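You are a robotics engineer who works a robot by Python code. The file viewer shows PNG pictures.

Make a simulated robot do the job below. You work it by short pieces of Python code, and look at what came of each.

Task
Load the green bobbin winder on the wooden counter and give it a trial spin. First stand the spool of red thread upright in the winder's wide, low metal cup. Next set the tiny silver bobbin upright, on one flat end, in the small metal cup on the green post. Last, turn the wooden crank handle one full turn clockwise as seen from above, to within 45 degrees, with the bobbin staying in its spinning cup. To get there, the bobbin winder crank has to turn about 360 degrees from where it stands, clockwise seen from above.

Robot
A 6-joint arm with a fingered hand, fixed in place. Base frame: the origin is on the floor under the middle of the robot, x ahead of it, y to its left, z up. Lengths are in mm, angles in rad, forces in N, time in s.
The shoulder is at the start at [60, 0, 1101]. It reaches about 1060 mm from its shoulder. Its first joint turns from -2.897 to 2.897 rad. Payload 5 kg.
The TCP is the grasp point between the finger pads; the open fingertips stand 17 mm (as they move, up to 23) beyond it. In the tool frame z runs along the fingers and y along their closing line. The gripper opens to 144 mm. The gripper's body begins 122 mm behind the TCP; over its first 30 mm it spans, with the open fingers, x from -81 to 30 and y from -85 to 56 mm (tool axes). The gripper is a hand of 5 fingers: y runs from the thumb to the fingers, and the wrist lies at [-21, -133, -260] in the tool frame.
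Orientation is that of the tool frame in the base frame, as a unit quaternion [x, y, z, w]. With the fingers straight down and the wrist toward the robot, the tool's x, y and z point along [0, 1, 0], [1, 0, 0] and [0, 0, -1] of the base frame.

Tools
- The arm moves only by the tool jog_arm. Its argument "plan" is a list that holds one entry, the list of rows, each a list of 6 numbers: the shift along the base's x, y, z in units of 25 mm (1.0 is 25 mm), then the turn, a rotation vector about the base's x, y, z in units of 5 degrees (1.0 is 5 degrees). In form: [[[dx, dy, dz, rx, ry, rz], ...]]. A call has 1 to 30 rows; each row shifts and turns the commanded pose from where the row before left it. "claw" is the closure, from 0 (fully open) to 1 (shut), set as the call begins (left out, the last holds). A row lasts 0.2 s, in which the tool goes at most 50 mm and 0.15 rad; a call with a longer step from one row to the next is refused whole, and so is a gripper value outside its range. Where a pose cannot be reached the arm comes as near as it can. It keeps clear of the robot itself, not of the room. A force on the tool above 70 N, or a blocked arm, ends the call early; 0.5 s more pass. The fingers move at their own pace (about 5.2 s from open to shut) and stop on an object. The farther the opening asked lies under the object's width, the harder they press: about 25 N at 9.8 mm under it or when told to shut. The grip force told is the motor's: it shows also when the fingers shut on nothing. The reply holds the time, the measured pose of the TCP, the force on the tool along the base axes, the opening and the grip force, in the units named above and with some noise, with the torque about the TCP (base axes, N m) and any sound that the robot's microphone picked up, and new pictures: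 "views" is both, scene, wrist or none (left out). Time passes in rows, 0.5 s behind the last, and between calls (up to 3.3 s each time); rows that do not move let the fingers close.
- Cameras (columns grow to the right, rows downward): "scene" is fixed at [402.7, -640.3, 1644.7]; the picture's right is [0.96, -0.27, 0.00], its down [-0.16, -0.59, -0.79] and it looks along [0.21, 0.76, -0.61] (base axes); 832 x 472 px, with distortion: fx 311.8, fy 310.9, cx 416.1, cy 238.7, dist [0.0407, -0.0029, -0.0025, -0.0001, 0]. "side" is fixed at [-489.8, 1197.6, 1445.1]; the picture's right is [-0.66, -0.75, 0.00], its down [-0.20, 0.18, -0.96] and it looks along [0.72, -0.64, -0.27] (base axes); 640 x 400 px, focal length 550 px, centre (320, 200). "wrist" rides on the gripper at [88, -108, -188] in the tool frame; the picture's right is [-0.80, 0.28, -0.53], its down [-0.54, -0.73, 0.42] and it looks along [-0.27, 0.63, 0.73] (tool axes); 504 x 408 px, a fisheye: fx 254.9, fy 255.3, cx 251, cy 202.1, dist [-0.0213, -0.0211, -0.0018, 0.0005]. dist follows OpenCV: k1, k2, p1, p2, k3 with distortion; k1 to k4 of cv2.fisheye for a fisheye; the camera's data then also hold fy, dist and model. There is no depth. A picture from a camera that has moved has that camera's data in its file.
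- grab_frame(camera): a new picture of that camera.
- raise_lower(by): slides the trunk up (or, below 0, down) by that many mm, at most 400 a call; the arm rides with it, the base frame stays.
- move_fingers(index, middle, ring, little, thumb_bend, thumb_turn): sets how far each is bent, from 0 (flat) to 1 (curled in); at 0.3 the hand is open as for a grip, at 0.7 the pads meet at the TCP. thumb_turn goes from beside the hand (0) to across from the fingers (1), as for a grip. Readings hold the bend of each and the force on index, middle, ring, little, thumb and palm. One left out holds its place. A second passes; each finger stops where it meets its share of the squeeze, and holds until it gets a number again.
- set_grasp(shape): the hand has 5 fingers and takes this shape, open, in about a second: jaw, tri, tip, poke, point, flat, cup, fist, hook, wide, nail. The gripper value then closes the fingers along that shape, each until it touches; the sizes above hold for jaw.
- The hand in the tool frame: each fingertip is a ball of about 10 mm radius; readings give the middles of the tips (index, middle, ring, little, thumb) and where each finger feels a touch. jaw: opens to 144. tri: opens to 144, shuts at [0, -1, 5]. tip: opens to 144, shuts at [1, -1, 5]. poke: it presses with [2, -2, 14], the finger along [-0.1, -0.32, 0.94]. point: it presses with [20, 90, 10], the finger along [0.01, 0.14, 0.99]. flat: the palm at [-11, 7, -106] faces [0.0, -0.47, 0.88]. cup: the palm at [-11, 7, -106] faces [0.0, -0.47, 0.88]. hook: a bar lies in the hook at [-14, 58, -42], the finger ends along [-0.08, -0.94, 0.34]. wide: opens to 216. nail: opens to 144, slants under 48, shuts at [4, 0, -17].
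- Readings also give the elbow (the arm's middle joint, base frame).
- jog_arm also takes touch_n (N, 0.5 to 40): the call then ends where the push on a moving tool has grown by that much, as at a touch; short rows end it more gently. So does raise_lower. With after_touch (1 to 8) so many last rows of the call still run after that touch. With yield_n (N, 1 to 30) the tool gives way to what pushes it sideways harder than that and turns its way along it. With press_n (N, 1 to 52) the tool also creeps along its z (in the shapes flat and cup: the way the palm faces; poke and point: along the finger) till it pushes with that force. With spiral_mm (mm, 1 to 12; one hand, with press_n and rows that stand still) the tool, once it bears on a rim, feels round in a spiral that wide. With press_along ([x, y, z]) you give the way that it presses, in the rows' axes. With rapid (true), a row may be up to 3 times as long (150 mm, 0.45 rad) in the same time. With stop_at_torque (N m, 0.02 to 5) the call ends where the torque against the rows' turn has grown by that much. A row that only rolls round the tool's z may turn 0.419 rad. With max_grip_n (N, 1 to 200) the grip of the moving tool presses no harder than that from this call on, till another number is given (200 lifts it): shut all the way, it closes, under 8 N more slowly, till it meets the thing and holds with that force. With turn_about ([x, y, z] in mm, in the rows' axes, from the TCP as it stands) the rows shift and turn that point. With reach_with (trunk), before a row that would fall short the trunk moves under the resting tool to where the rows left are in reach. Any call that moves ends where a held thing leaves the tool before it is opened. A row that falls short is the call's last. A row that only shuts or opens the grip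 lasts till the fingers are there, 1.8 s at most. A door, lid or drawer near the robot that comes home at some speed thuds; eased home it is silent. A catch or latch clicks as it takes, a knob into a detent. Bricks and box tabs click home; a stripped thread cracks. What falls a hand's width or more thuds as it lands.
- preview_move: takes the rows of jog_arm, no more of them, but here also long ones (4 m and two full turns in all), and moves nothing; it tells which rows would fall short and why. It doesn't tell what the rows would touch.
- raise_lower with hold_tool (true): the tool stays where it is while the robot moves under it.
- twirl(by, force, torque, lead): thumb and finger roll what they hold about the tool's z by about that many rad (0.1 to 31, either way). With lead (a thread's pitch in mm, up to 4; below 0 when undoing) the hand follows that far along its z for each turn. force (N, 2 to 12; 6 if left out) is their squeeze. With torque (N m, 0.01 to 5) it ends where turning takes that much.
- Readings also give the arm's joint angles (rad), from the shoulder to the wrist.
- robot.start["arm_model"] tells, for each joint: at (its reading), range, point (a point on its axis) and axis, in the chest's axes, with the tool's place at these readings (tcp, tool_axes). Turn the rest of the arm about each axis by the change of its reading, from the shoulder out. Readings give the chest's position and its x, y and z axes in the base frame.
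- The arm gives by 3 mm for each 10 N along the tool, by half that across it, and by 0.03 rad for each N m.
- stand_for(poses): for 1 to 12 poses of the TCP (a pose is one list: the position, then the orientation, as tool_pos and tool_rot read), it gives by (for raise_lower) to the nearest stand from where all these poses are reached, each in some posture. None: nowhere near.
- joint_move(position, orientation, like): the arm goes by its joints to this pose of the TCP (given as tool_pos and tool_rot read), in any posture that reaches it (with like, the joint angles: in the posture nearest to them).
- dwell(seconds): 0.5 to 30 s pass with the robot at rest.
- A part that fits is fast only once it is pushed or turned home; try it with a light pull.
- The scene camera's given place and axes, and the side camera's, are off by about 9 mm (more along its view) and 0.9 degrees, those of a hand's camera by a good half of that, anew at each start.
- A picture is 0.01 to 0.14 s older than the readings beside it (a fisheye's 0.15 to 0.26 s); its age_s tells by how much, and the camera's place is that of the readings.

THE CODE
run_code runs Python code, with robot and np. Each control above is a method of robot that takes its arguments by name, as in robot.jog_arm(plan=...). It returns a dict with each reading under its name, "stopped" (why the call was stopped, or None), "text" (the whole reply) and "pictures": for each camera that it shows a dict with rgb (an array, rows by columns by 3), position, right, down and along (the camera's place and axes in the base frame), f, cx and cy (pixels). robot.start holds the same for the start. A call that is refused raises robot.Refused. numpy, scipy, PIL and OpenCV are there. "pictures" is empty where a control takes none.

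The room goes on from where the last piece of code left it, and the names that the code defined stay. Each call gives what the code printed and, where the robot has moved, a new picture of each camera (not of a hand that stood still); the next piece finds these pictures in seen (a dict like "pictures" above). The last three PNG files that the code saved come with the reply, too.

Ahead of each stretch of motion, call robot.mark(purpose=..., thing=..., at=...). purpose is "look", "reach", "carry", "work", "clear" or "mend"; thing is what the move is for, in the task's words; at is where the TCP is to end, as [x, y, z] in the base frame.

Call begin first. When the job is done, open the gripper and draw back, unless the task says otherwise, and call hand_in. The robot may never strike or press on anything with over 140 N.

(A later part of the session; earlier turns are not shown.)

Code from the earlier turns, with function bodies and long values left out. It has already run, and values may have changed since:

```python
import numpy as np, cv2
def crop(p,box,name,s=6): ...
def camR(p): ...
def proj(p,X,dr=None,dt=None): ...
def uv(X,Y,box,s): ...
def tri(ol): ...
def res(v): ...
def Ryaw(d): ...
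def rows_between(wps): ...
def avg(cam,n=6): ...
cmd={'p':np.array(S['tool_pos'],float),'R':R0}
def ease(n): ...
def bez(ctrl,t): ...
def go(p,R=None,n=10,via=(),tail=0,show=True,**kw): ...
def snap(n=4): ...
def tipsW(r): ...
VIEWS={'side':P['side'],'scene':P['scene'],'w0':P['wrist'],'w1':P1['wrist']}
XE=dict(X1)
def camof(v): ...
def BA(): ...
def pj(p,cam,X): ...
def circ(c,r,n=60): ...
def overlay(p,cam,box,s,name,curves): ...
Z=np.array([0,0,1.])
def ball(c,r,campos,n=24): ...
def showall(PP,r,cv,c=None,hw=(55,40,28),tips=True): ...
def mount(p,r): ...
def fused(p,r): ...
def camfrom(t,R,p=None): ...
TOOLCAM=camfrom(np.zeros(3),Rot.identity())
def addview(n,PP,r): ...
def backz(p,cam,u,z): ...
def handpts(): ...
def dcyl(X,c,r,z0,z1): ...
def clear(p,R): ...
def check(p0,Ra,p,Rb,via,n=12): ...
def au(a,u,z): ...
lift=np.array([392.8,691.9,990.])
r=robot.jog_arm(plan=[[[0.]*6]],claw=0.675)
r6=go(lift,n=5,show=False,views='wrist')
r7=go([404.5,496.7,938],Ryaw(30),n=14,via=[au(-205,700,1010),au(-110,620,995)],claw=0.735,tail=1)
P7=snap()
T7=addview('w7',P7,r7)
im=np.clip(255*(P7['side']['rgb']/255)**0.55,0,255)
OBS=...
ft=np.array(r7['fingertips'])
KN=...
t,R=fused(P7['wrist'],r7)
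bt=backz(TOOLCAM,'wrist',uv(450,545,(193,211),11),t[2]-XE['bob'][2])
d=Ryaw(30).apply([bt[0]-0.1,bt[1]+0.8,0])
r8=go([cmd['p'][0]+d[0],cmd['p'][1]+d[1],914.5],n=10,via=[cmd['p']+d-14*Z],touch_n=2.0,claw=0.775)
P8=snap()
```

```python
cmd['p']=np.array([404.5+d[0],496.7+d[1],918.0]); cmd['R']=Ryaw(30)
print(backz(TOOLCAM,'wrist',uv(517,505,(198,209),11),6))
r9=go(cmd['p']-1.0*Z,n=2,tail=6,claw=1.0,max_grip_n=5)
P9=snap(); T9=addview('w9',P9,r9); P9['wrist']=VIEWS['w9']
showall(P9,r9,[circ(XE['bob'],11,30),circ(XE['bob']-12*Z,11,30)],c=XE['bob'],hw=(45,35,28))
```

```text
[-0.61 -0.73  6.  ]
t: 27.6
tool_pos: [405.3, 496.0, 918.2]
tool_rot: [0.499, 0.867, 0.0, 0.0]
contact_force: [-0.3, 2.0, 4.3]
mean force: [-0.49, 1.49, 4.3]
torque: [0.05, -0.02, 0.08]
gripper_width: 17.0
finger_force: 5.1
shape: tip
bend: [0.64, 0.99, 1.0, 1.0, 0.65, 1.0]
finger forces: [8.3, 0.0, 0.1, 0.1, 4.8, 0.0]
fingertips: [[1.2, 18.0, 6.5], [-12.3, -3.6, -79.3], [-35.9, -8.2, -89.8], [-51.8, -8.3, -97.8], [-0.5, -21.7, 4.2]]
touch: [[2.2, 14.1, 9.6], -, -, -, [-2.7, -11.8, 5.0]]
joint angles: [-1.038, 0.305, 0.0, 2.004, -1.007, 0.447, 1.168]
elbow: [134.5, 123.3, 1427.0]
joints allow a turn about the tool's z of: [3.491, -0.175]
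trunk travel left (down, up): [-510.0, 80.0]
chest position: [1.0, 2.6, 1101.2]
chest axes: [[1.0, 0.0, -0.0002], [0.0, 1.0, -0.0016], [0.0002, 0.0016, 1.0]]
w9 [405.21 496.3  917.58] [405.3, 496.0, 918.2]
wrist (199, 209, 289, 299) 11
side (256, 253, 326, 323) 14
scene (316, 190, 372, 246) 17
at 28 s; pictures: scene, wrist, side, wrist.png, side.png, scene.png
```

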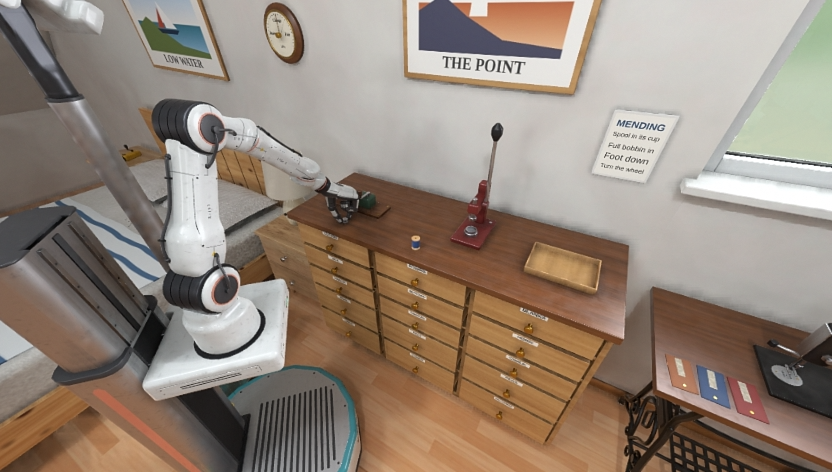

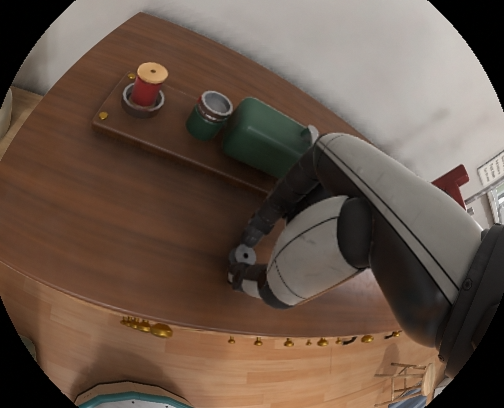

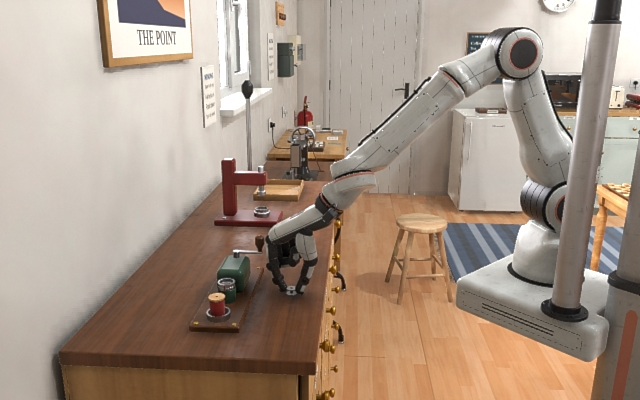

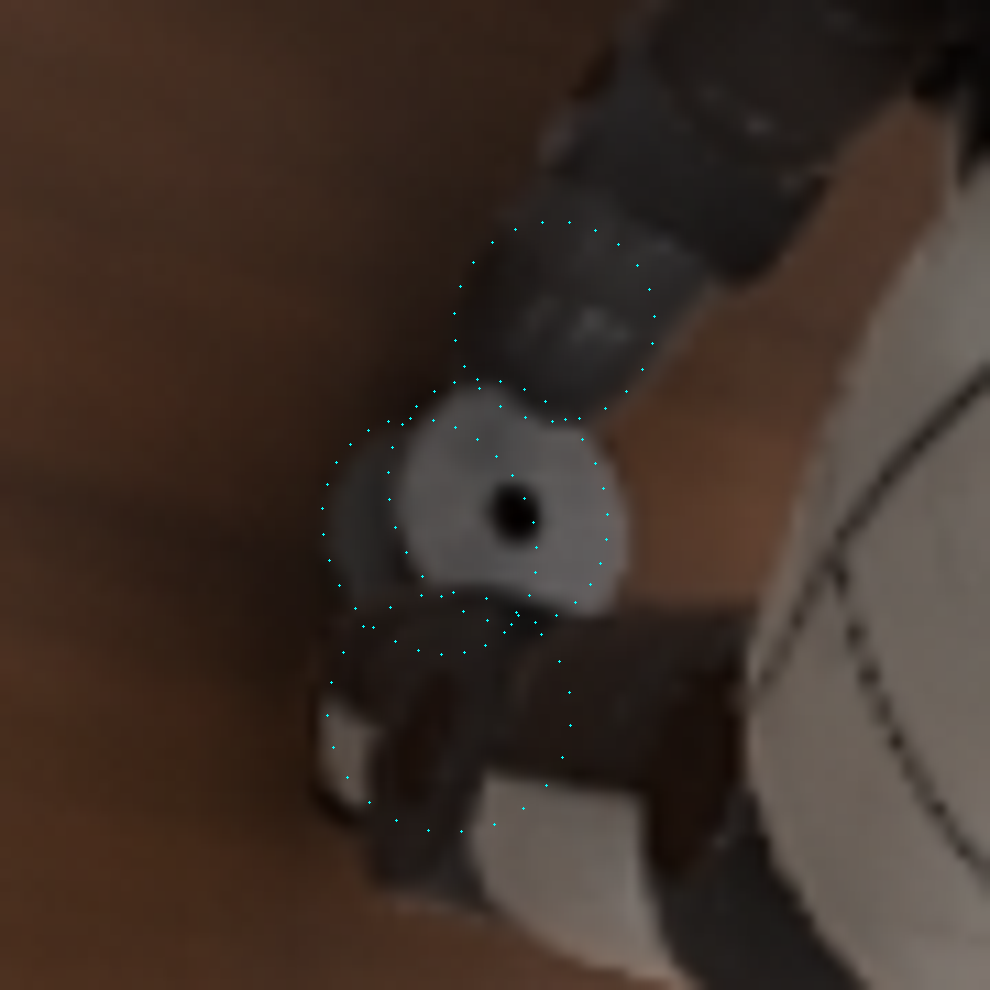

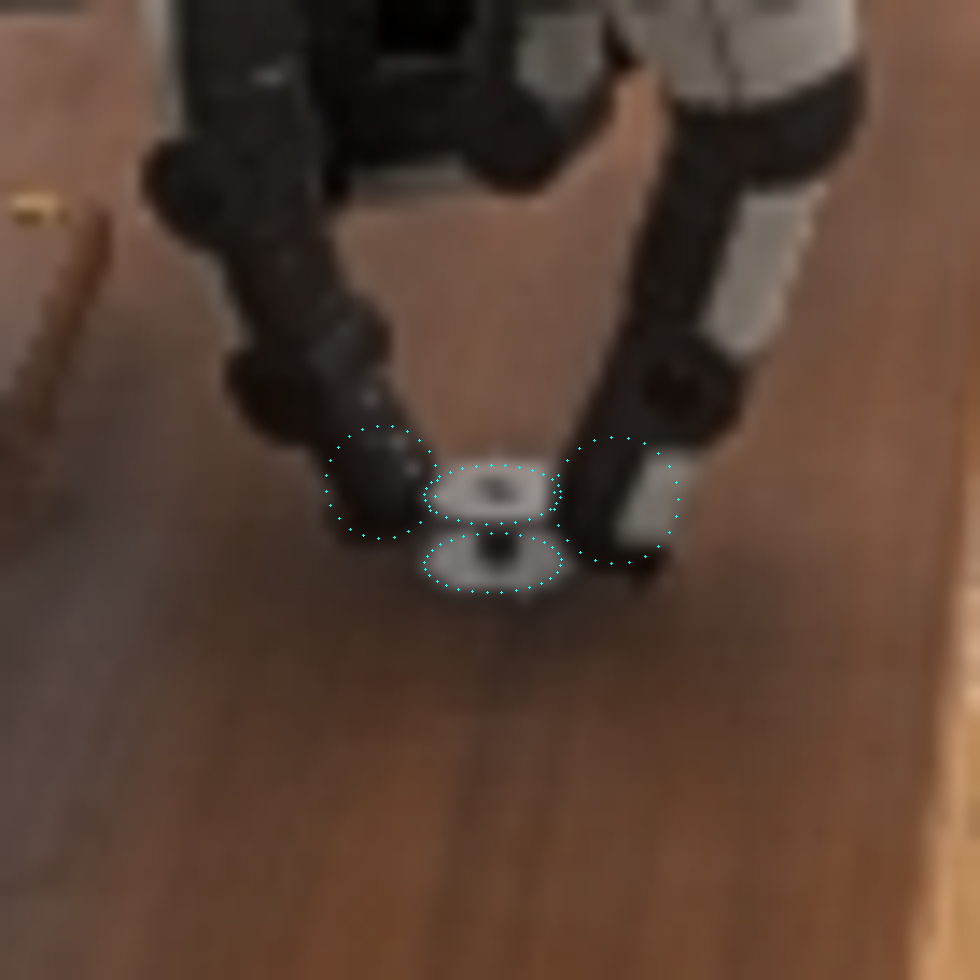

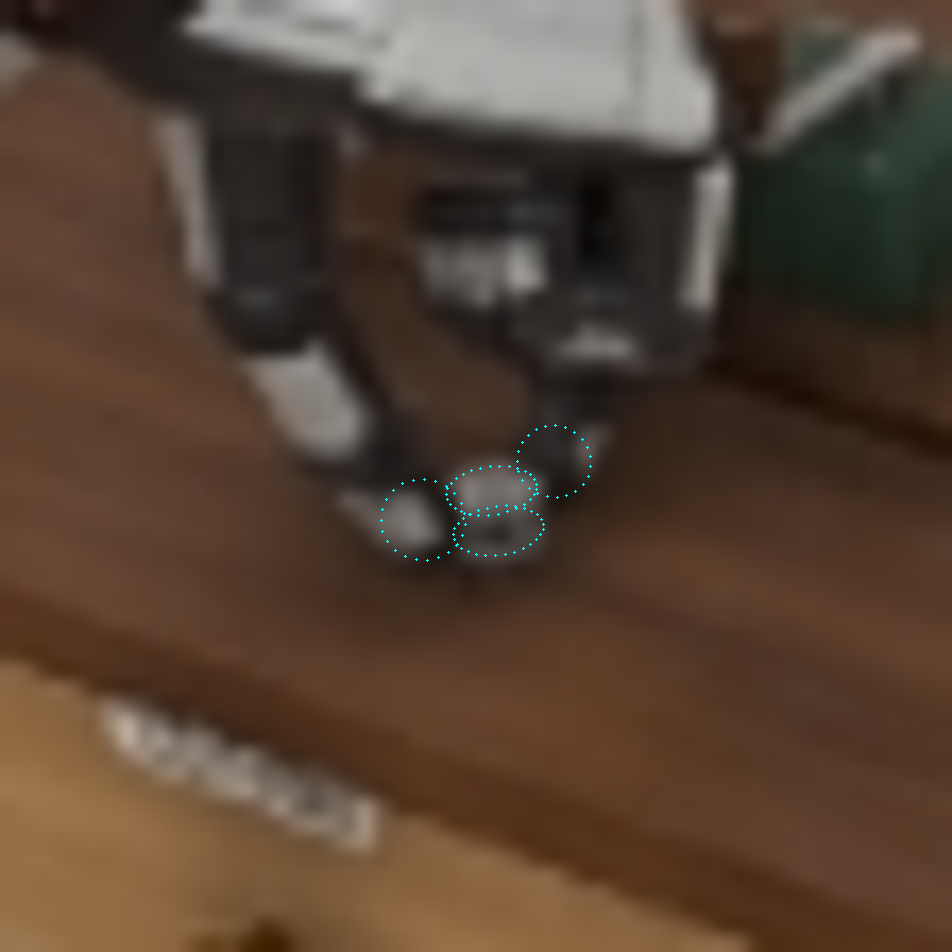

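```python
robot.mark(purpose='carry',thing='silver bobbin',at=[446.3,638.6,968])
r10=go(cmd['p']+np.array([0,0,22.]),n=5)
P10=snap(); T10=addview('w10',P10,r10); P10['wrist']=VIEWS['w10']; t,R=fused(P10['wrist'],r10)
bt=t+R.apply([-1,-1.2,6])
showall(P10,r10,[circ(bt,11,30),circ(bt-12*Z,11,30)],c=bt,hw=(45,35,28),tips=False)
hovS=np.array([445.3,638.6,982.]); viaS=[au(-85,632,1000),au(-140,680,1015),au(-137,762,1005)]
check(cmd['p'],Ryaw(30),hovS,Ryaw(45),viaS,14)
```

```text
t: 29.0
tool_pos: [404.9, 496.1, 938.7]
tool_rot: [0.5, 0.866, -0.001, -0.001]
contact_force: [0.9, 0.1, 0.6]
torque: [-0.01, 0.0, 0.0]
gripper_width: 16.8
finger_force: 3.4
shape: tip
bend: [0.64, 0.97, 0.99, 1.0, 0.65, 1.0]
finger forces: [3.1, 0.0, 0.0, 0.1, 3.0, 0.0]
fingertips: [[1.1, 19.7, 5.9], [-11.9, -4.3, -76.1], [-36.1, -8.7, -87.7], [-51.6, -9.5, -95.0], [-1.9, -20.9, 4.5]]
touch: [[0.6, 11.4, 6.2], -, -, -, [-1.9, -12.0, 4.9]]
joint angles: [-1.038, 0.274, 0.0, 1.988, -0.927, 0.489, 1.059]
elbow: [127.6, 113.2, 1429.6]
joints allow a turn about the tool's z of: [3.491, -0.175]
trunk travel left (down, up): [-510.0, 80.0]
chest position: [1.3, 2.7, 1101.2]
chest axes: [[1.0, 0.0, -0.0004], [0.0, 1.0, -0.0017], [0.0004, 0.0017, 1.0]]
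w10 [405.29 496.7  937.75] [404.9, 496.1, 938.7]
wrist (200, 210, 290, 300) 11
side (256, 244, 326, 314) 14
scene (316, 186, 372, 242) 17
[404.12 496.12 939.  ] {'knob': 11.0, 'spool': 143.0, 'post': 82.0, 'house': 37.0}
[399.31 501.53 956.17] {'knob': 15.0, 'spool': 138.0, 'post': 82.0, 'house': 42.0}
[395.88 510.49 970.31] {'knob': 13.0, 'spool': 133.0, 'post': 77.0, 'house': 45.0}
[394.17 522.2  981.62] {'knob': 14.0, 'spool': 123.0, 'post': 70.0, 'house': 42.0}
[394.39 535.89 990.31] {'knob': 16.0, 'spool': 112.0, 'post': 63.0, 'house': 38.0}
[396.61 550.82 996.6 ] {'knob': 22.0, 'spool': 101.0, 'post': 54.0, 'house': 33.0}
[ 400.74  566.29 1000.67] {'knob': 26.0, 'spool': 89.0, 'post': 44.0, 'house': 24.0}
[ 406.56  581.65 1002.72] {'knob': 29.0, 'spool': 78.0, 'post': 36.0, 'house': 19.0}
[ 413.67  596.25 1002.92] {'knob': 32.0, 'spool': 69.0, 'post': 31.0, 'house': 20.0}
[ 421.56  609.52 1001.44] {'knob': 33.0, 'spool': 62.0, 'post': 29.0, 'house': 21.0}
[429.56 620.88 998.46] {'knob': 34.0, 'spool': 58.0, 'post': 26.0, 'house': 21.0}
[436.85 629.84 994.13] {'knob': 36.0, 'spool': 57.0, 'post': 22.0, 'house': 19.0}
[442.47 635.89 988.59] {'knob': 39.0, 'spool': 56.0, 'post': 19.0, 'house': 17.0}
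[445.3 638.6 982. ] {'knob': 40.0, 'spool': 54.0, 'post': 15.0, 'house': 15.0}
at 29 s; pictures: scene, wrist, side, wrist.png, side.png, scene.png
```

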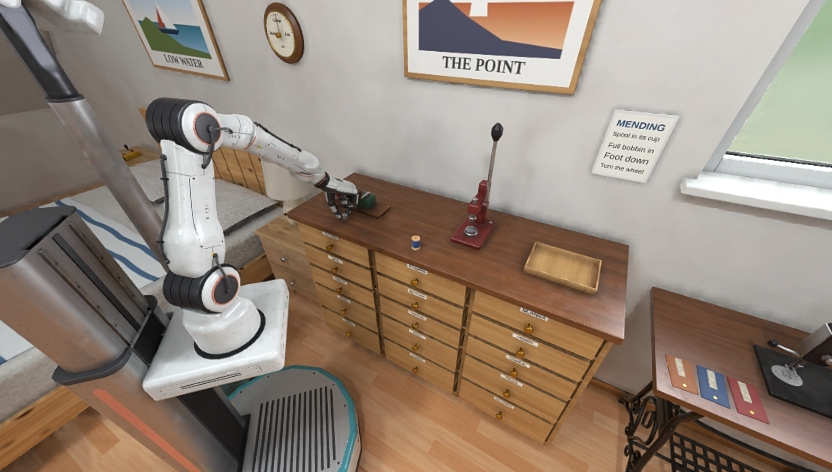

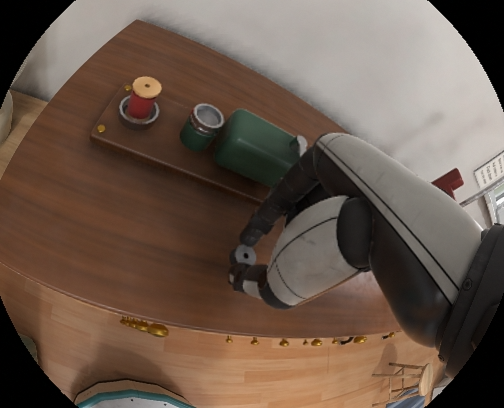

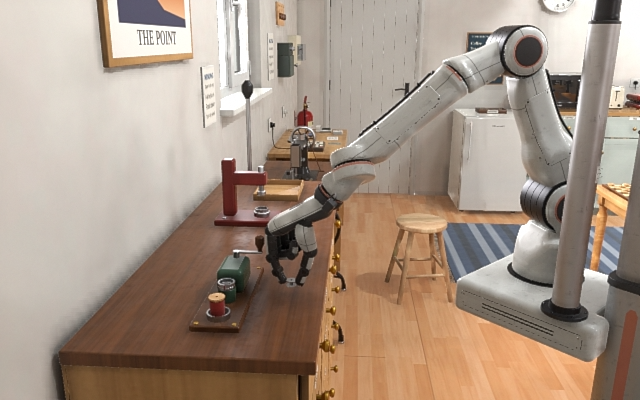

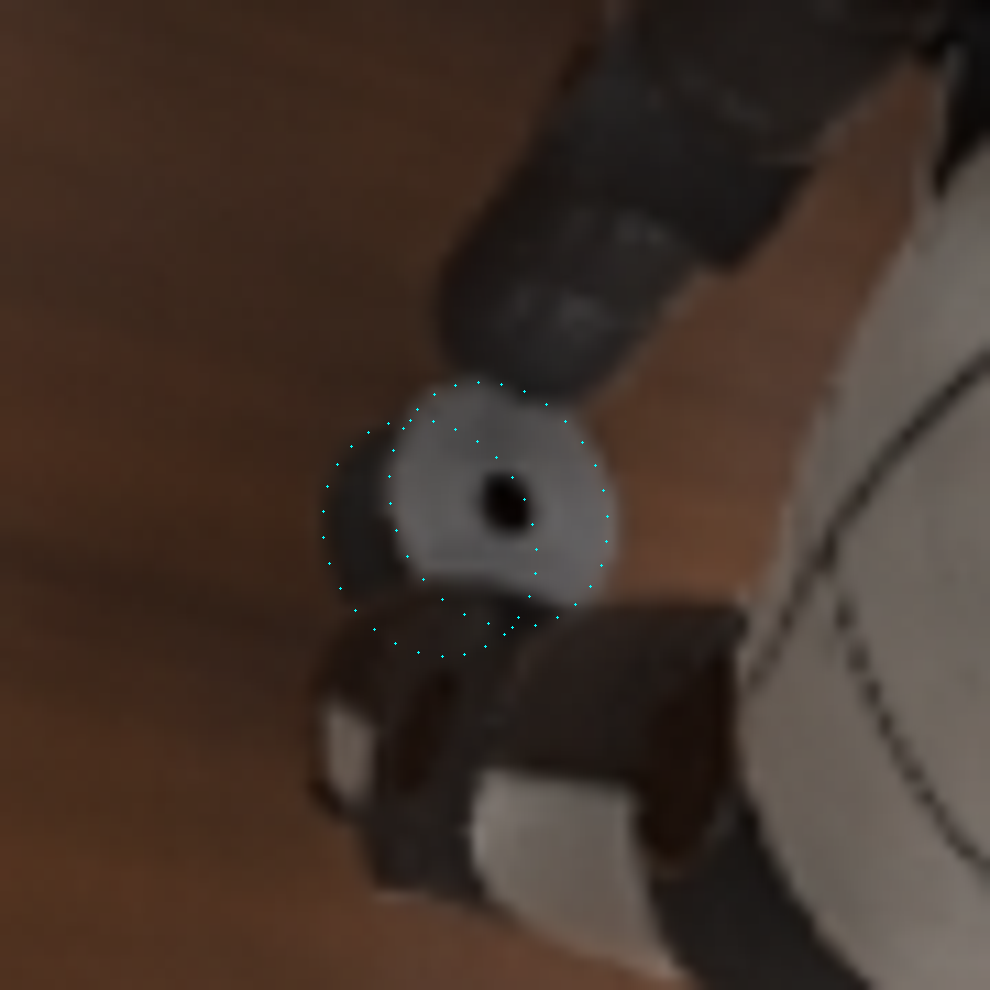

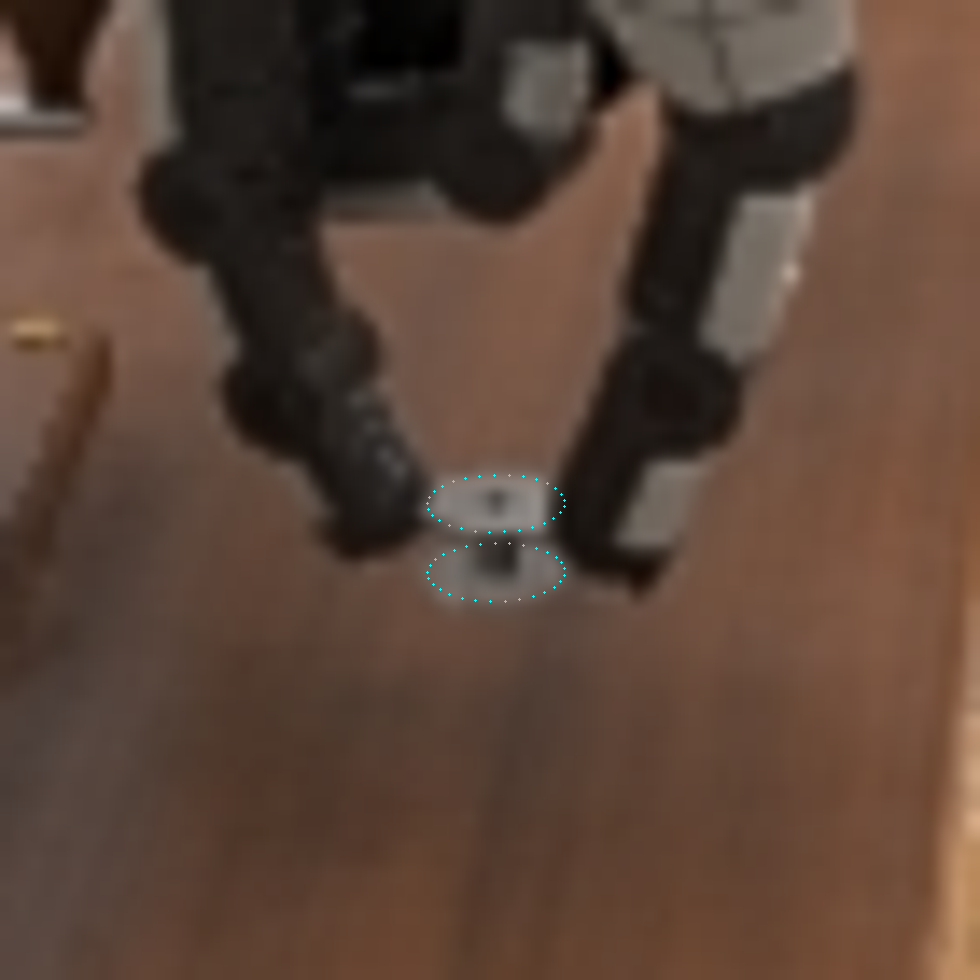

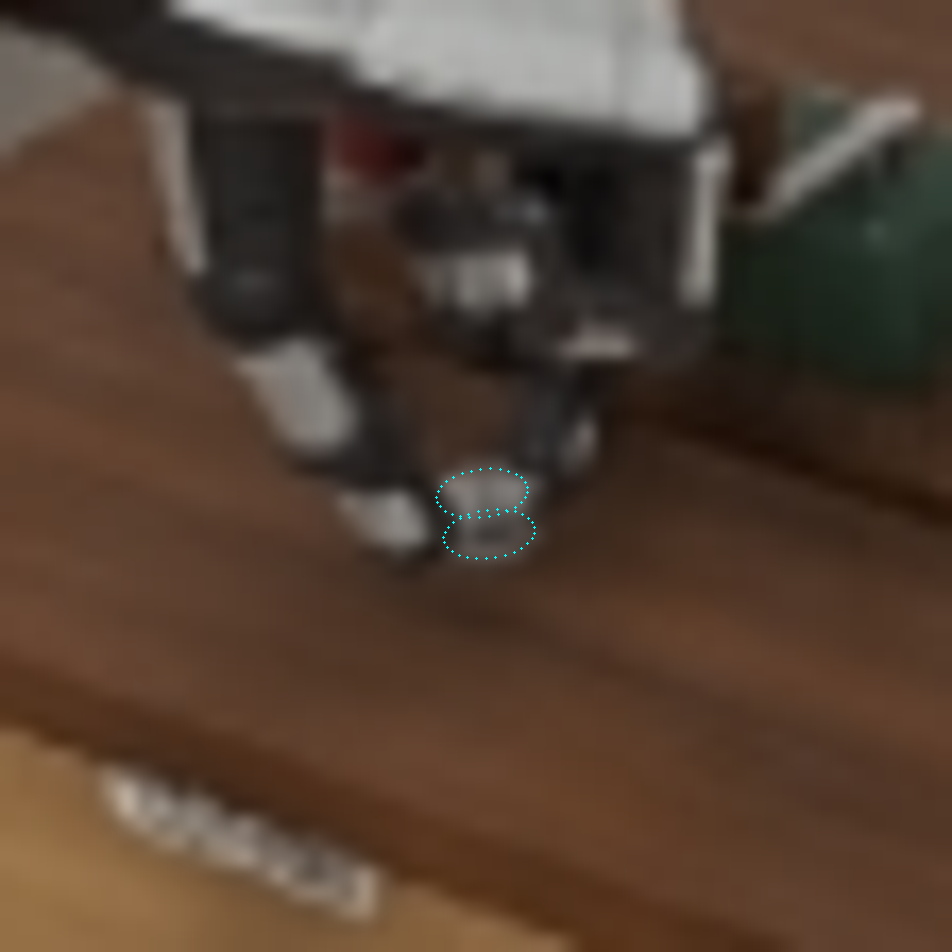

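```python
r11=go([443.8,639.2,982],Ryaw(45),n=16,via=[au(-88,630,1000),au(-143,680,1015),au(-139,762,1005)],tail=1)
P11=snap(); T11=addview('w11',P11,r11); P11['wrist']=VIEWS['w11']; t,R=fused(P11['wrist'],r11)
bt=t+R.apply([-1.2,-1,6]); print(bt)
showall(P11,r11,[circ(bt,11,30),circ(bt-12*Z,11,30),circ(XE['cupS'],17.5,40),circ(XE['cupS'],14.5,40)],c=bt-10*Z,hw=(45,35,28),tips=False)
```

```text
t: 32.7
tool_pos: [444.2, 638.1, 980.1]
tool_rot: [0.382, 0.924, -0.002, 0.0]
contact_force: [-0.2, 0.1, 1.1]
torque: [0.0, 0.0, 0.02]
gripper_width: 16.0
finger_force: 3.3
shape: tip
bend: [0.64, 0.97, 0.99, 1.0, 0.65, 1.0]
finger forces: [4.0, 0.0, 0.0, 0.0, 3.7, 0.0]
fingertips: [[1.1, 19.7, 5.9], [-13.2, -5.6, -76.9], [-35.1, -8.0, -87.2], [-51.6, -9.5, -95.0], [-1.0, -21.7, 4.0]]
touch: [[-0.4, 10.8, 5.8], -, -, -, [-1.6, -12.2, 5.6]]
joint angles: [-1.045, 0.56, 0.0, 1.445, -0.466, 0.614, 0.319]
elbow: [171.3, 193.9, 1381.3]
joints allow a turn about the tool's z of: [1.396, -0.175]
trunk travel left (down, up): [-510.0, 80.0]
chest position: [0.6, 2.3, 1099.8]
chest axes: [[1.0, 0.0, -0.0006], [0.0, 1.0, -0.0021], [0.0006, 0.0021, 1.0]]
w11 [443.99 639.19 980.13] [444.2, 638.1, 980.1]
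[444.23 637.07 974.12]
wrist (195, 213, 285, 303) 11
side (191, 243, 261, 313) 14
scene (321, 163, 377, 219) 17
at 33 s; pictures: scene, wrist, side, wrist.png, side.png, scene.png
```

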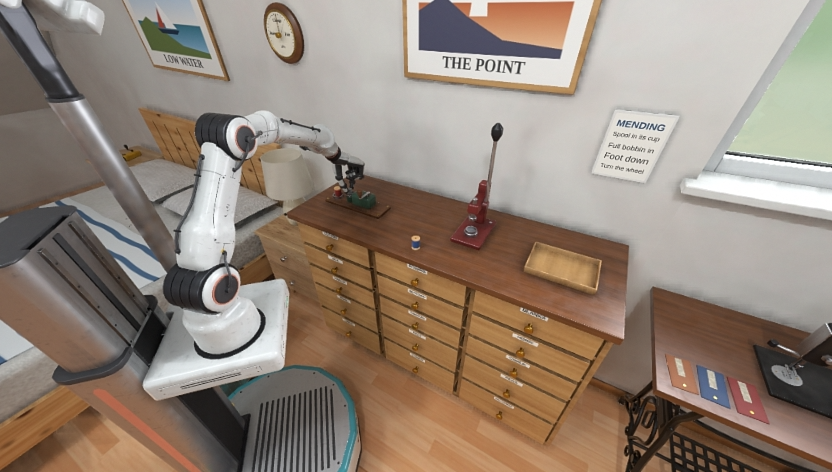

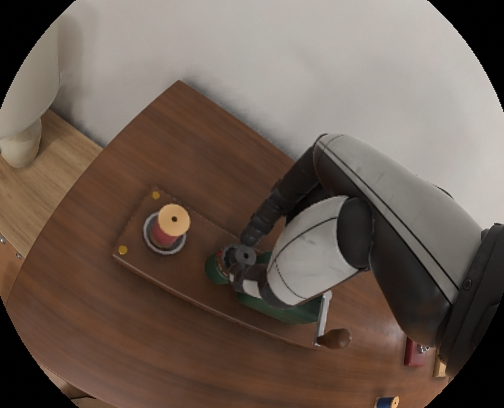

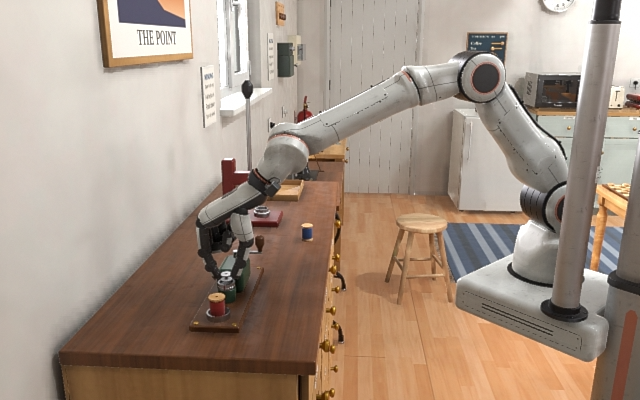

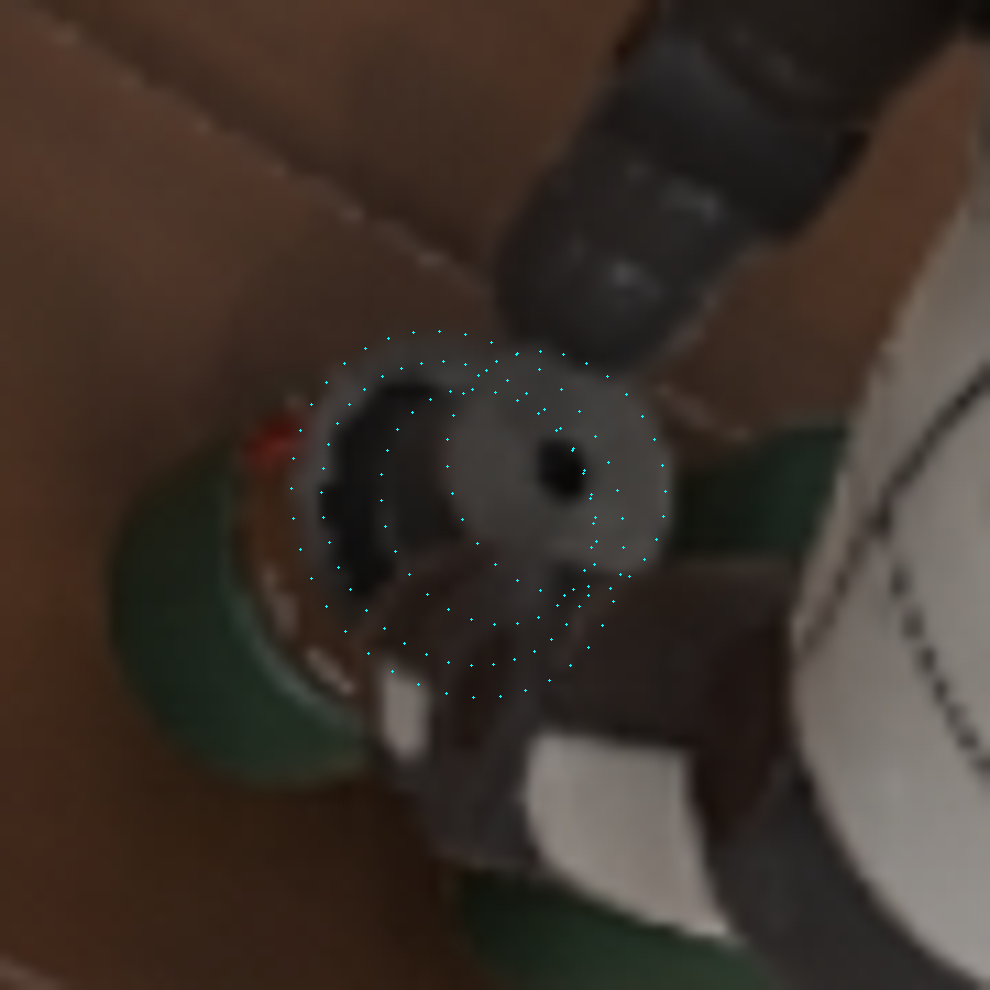

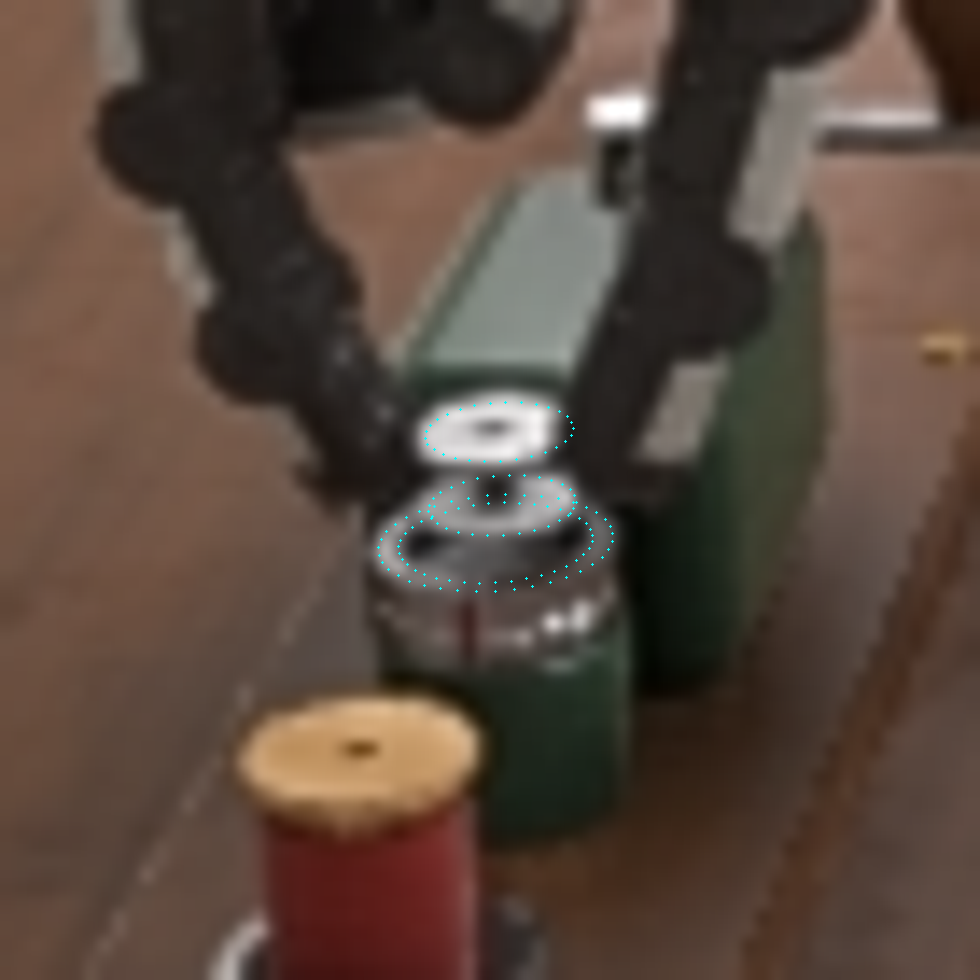

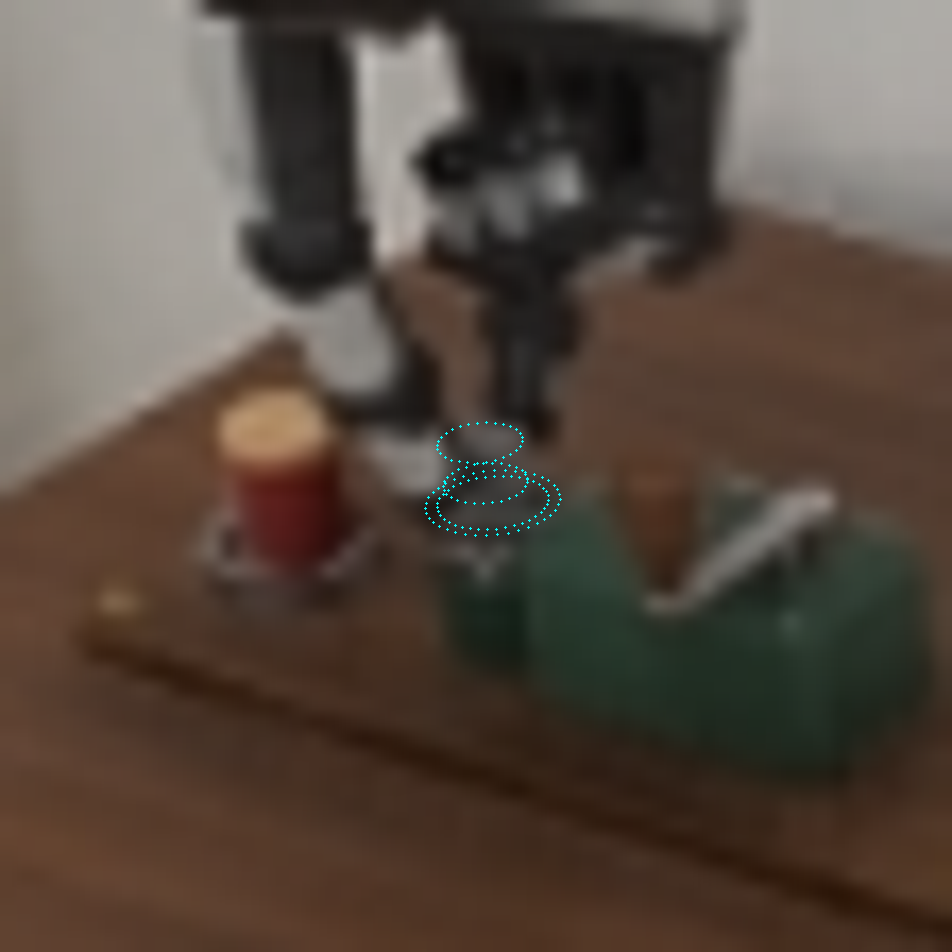

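```python
r12=go([444.0,639.2,965],n=10,touch_n=2.0)
P12=snap(); T12=addview('w12',P12,r12); P12['wrist']=VIEWS['w12']; t,R=fused(P12['wrist'],r12)
bt=t+R.apply([-1.2,-1,6]); print(bt)
def bright(PP,g=0.65): return {c:{**p,'rgb':255*(p['rgb']/255)**g} for c,p in PP.items()}
showall(bright(P12),r12,[circ(XE['cupS'],17.5,30)],c=bt-5*Z,hw=(45,35,28),tips=False)
```

```text
t: 34.6
tool_pos: [446.3, 637.4, 971.5]
tool_rot: [0.382, 0.924, -0.002, 0.0]
contact_force: [1.0, 0.7, 1.4]
torque: [0.06, -0.05, 0.0]
gripper_width: 15.9
finger_force: 3.2
shape: tip
bend: [0.64, 0.97, 0.99, 1.0, 0.65, 1.0]
finger forces: [5.4, 0.0, 0.1, 0.0, 3.9, 0.1]
fingertips: [[1.1, 19.7, 5.9], [-12.7, -5.8, -75.5], [-35.1, -8.0, -87.2], [-51.6, -9.5, -95.0], [-1.0, -21.7, 4.0]]
touch: [[-0.3, 13.5, 9.3], -, -, -, [-2.4, -11.7, 4.4]]
joint angles: [-1.045, 0.565, 0.0, 1.459, -0.469, 0.592, 0.335]
elbow: [172.9, 194.2, 1379.0]
joints allow a turn about the tool's z of: [1.396, -0.175]
trunk travel left (down, up): [-510.0, 80.0]
chest position: [0.6, 2.3, 1099.8]
chest axes: [[1.0, 0.0, -0.0006], [0.0, 1.0, -0.0021], [0.0006, 0.0021, 1.0]]
stopped in row 7: the force on the tool changed by as much as was asked; the commanded pose now lies on the row's line, as far along as the tool got
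w12 [445.09 637.58 971.95] [446.3, 637.4, 971.5]
[445.83 635.91 965.73]
wrist (198, 211, 288, 301) 11
side (191, 244, 261, 314) 14
scene (321, 163, 377, 219) 17
at 35 s; pictures: scene, wrist, side, wrist.png, side.png, scene.png
```

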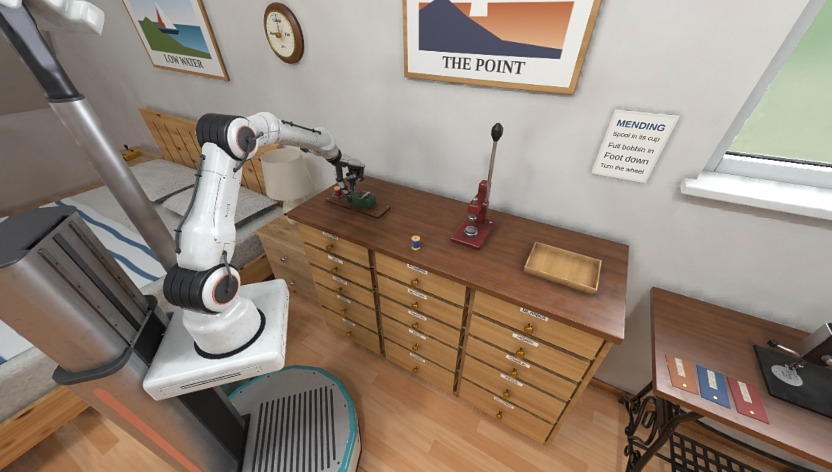

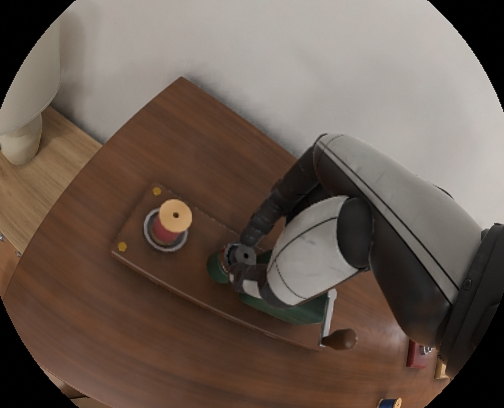

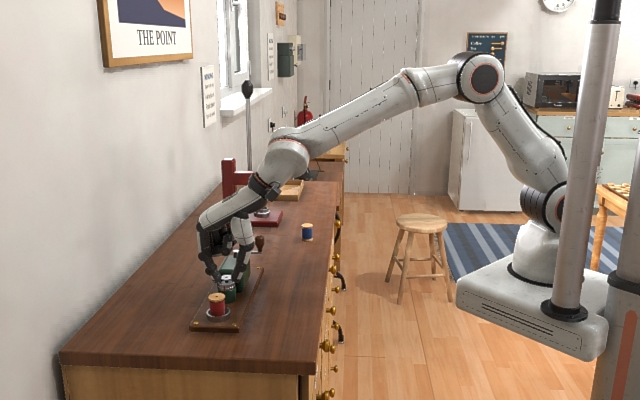

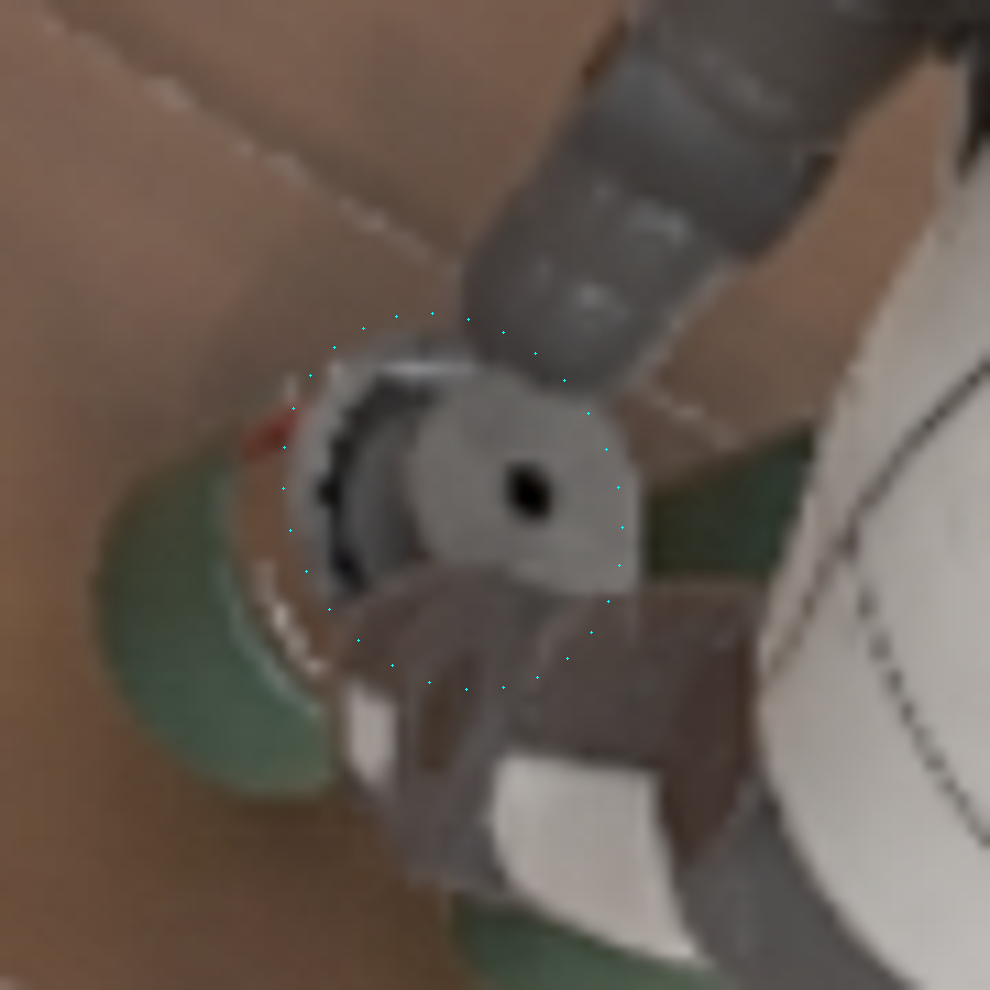

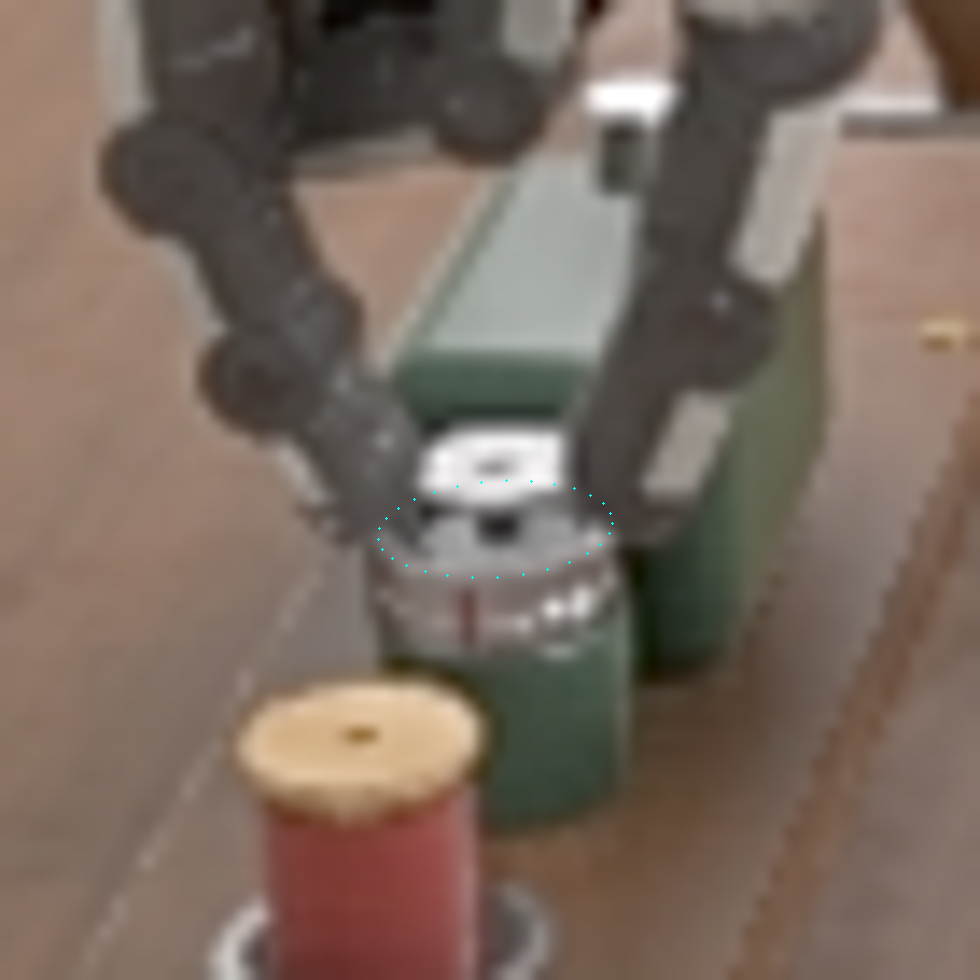

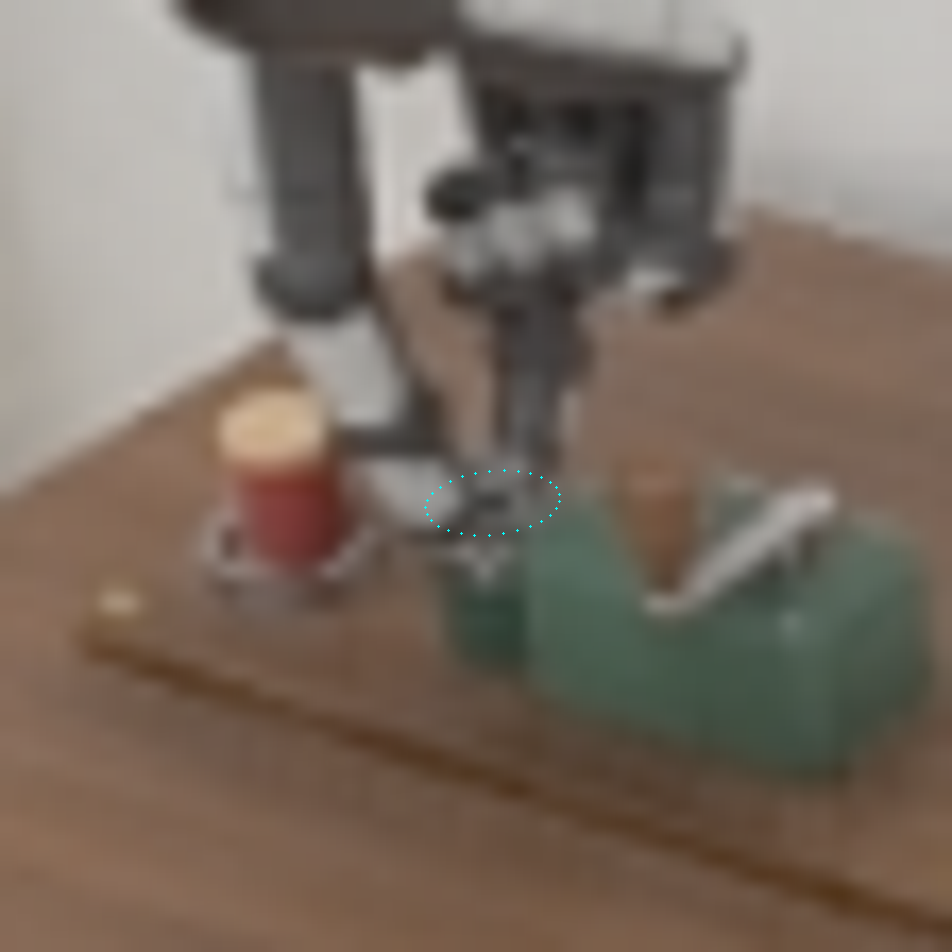

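```python
cmd['p']=np.array([443.9,639.2,971.7]); cmd['R']=Ryaw(45)
robot.mark(purpose='clear',thing='silver bobbin',at=[444,639,1000])
r13=robot.jog_arm(plan=[[[0.]*6]],claw=0.76); print(r13['text'])
P13=snap(); T13=addview('w13',P13,r13); P13['wrist']=VIEWS['w13']
showall(bright(P13),r13,[],c=XE['cupS'],hw=(45,35,28),tips=False)
```

```text
t: 36.1
tool_pos: [446.2, 637.2, 971.3]
tool_rot: [0.382, 0.924, -0.002, 0.0]
contact_force: [-0.4, -1.3, 0.6]
mean force: [0.24, -0.2, 0.76]
torque: [-0.01, 0.02, -0.02]
gripper_width: 32.5
finger_force: 0.0
shape: tip
bend: [0.59, 0.94, 0.96, 0.97, 0.61, 1.0]
finger forces: [0.0, 0.1, 0.0, 0.1, 0.0, 0.1]
fingertips: [[0.3, 28.1, 6.1], [-11.0, -5.2, -69.7], [-35.5, -8.9, -80.0], [-52.1, -12.1, -87.8], [-0.4, -28.7, 3.8]]
joint angles: [-1.045, 0.565, 0.0, 1.457, -0.468, 0.593, 0.333]
elbow: [172.9, 194.2, 1379.0]
joints allow a turn about the tool's z of: [1.396, -0.175]
trunk travel left (down, up): [-510.0, 80.0]
chest position: [0.6, 2.3, 1099.8]
chest axes: [[1.0, 0.0, -0.0006], [0.0, 1.0, -0.0021], [0.0006, 0.0021, 1.0]]
w13 [444.98 637.39 971.79] [446.2, 637.2, 971.3]
wrist (194, 211, 284, 301) 11
side (191, 246, 261, 316) 14
scene (321, 164, 377, 220) 17
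at 36 s; pictures: scene, wrist, side, wrist.png, side.png, scene.png
```

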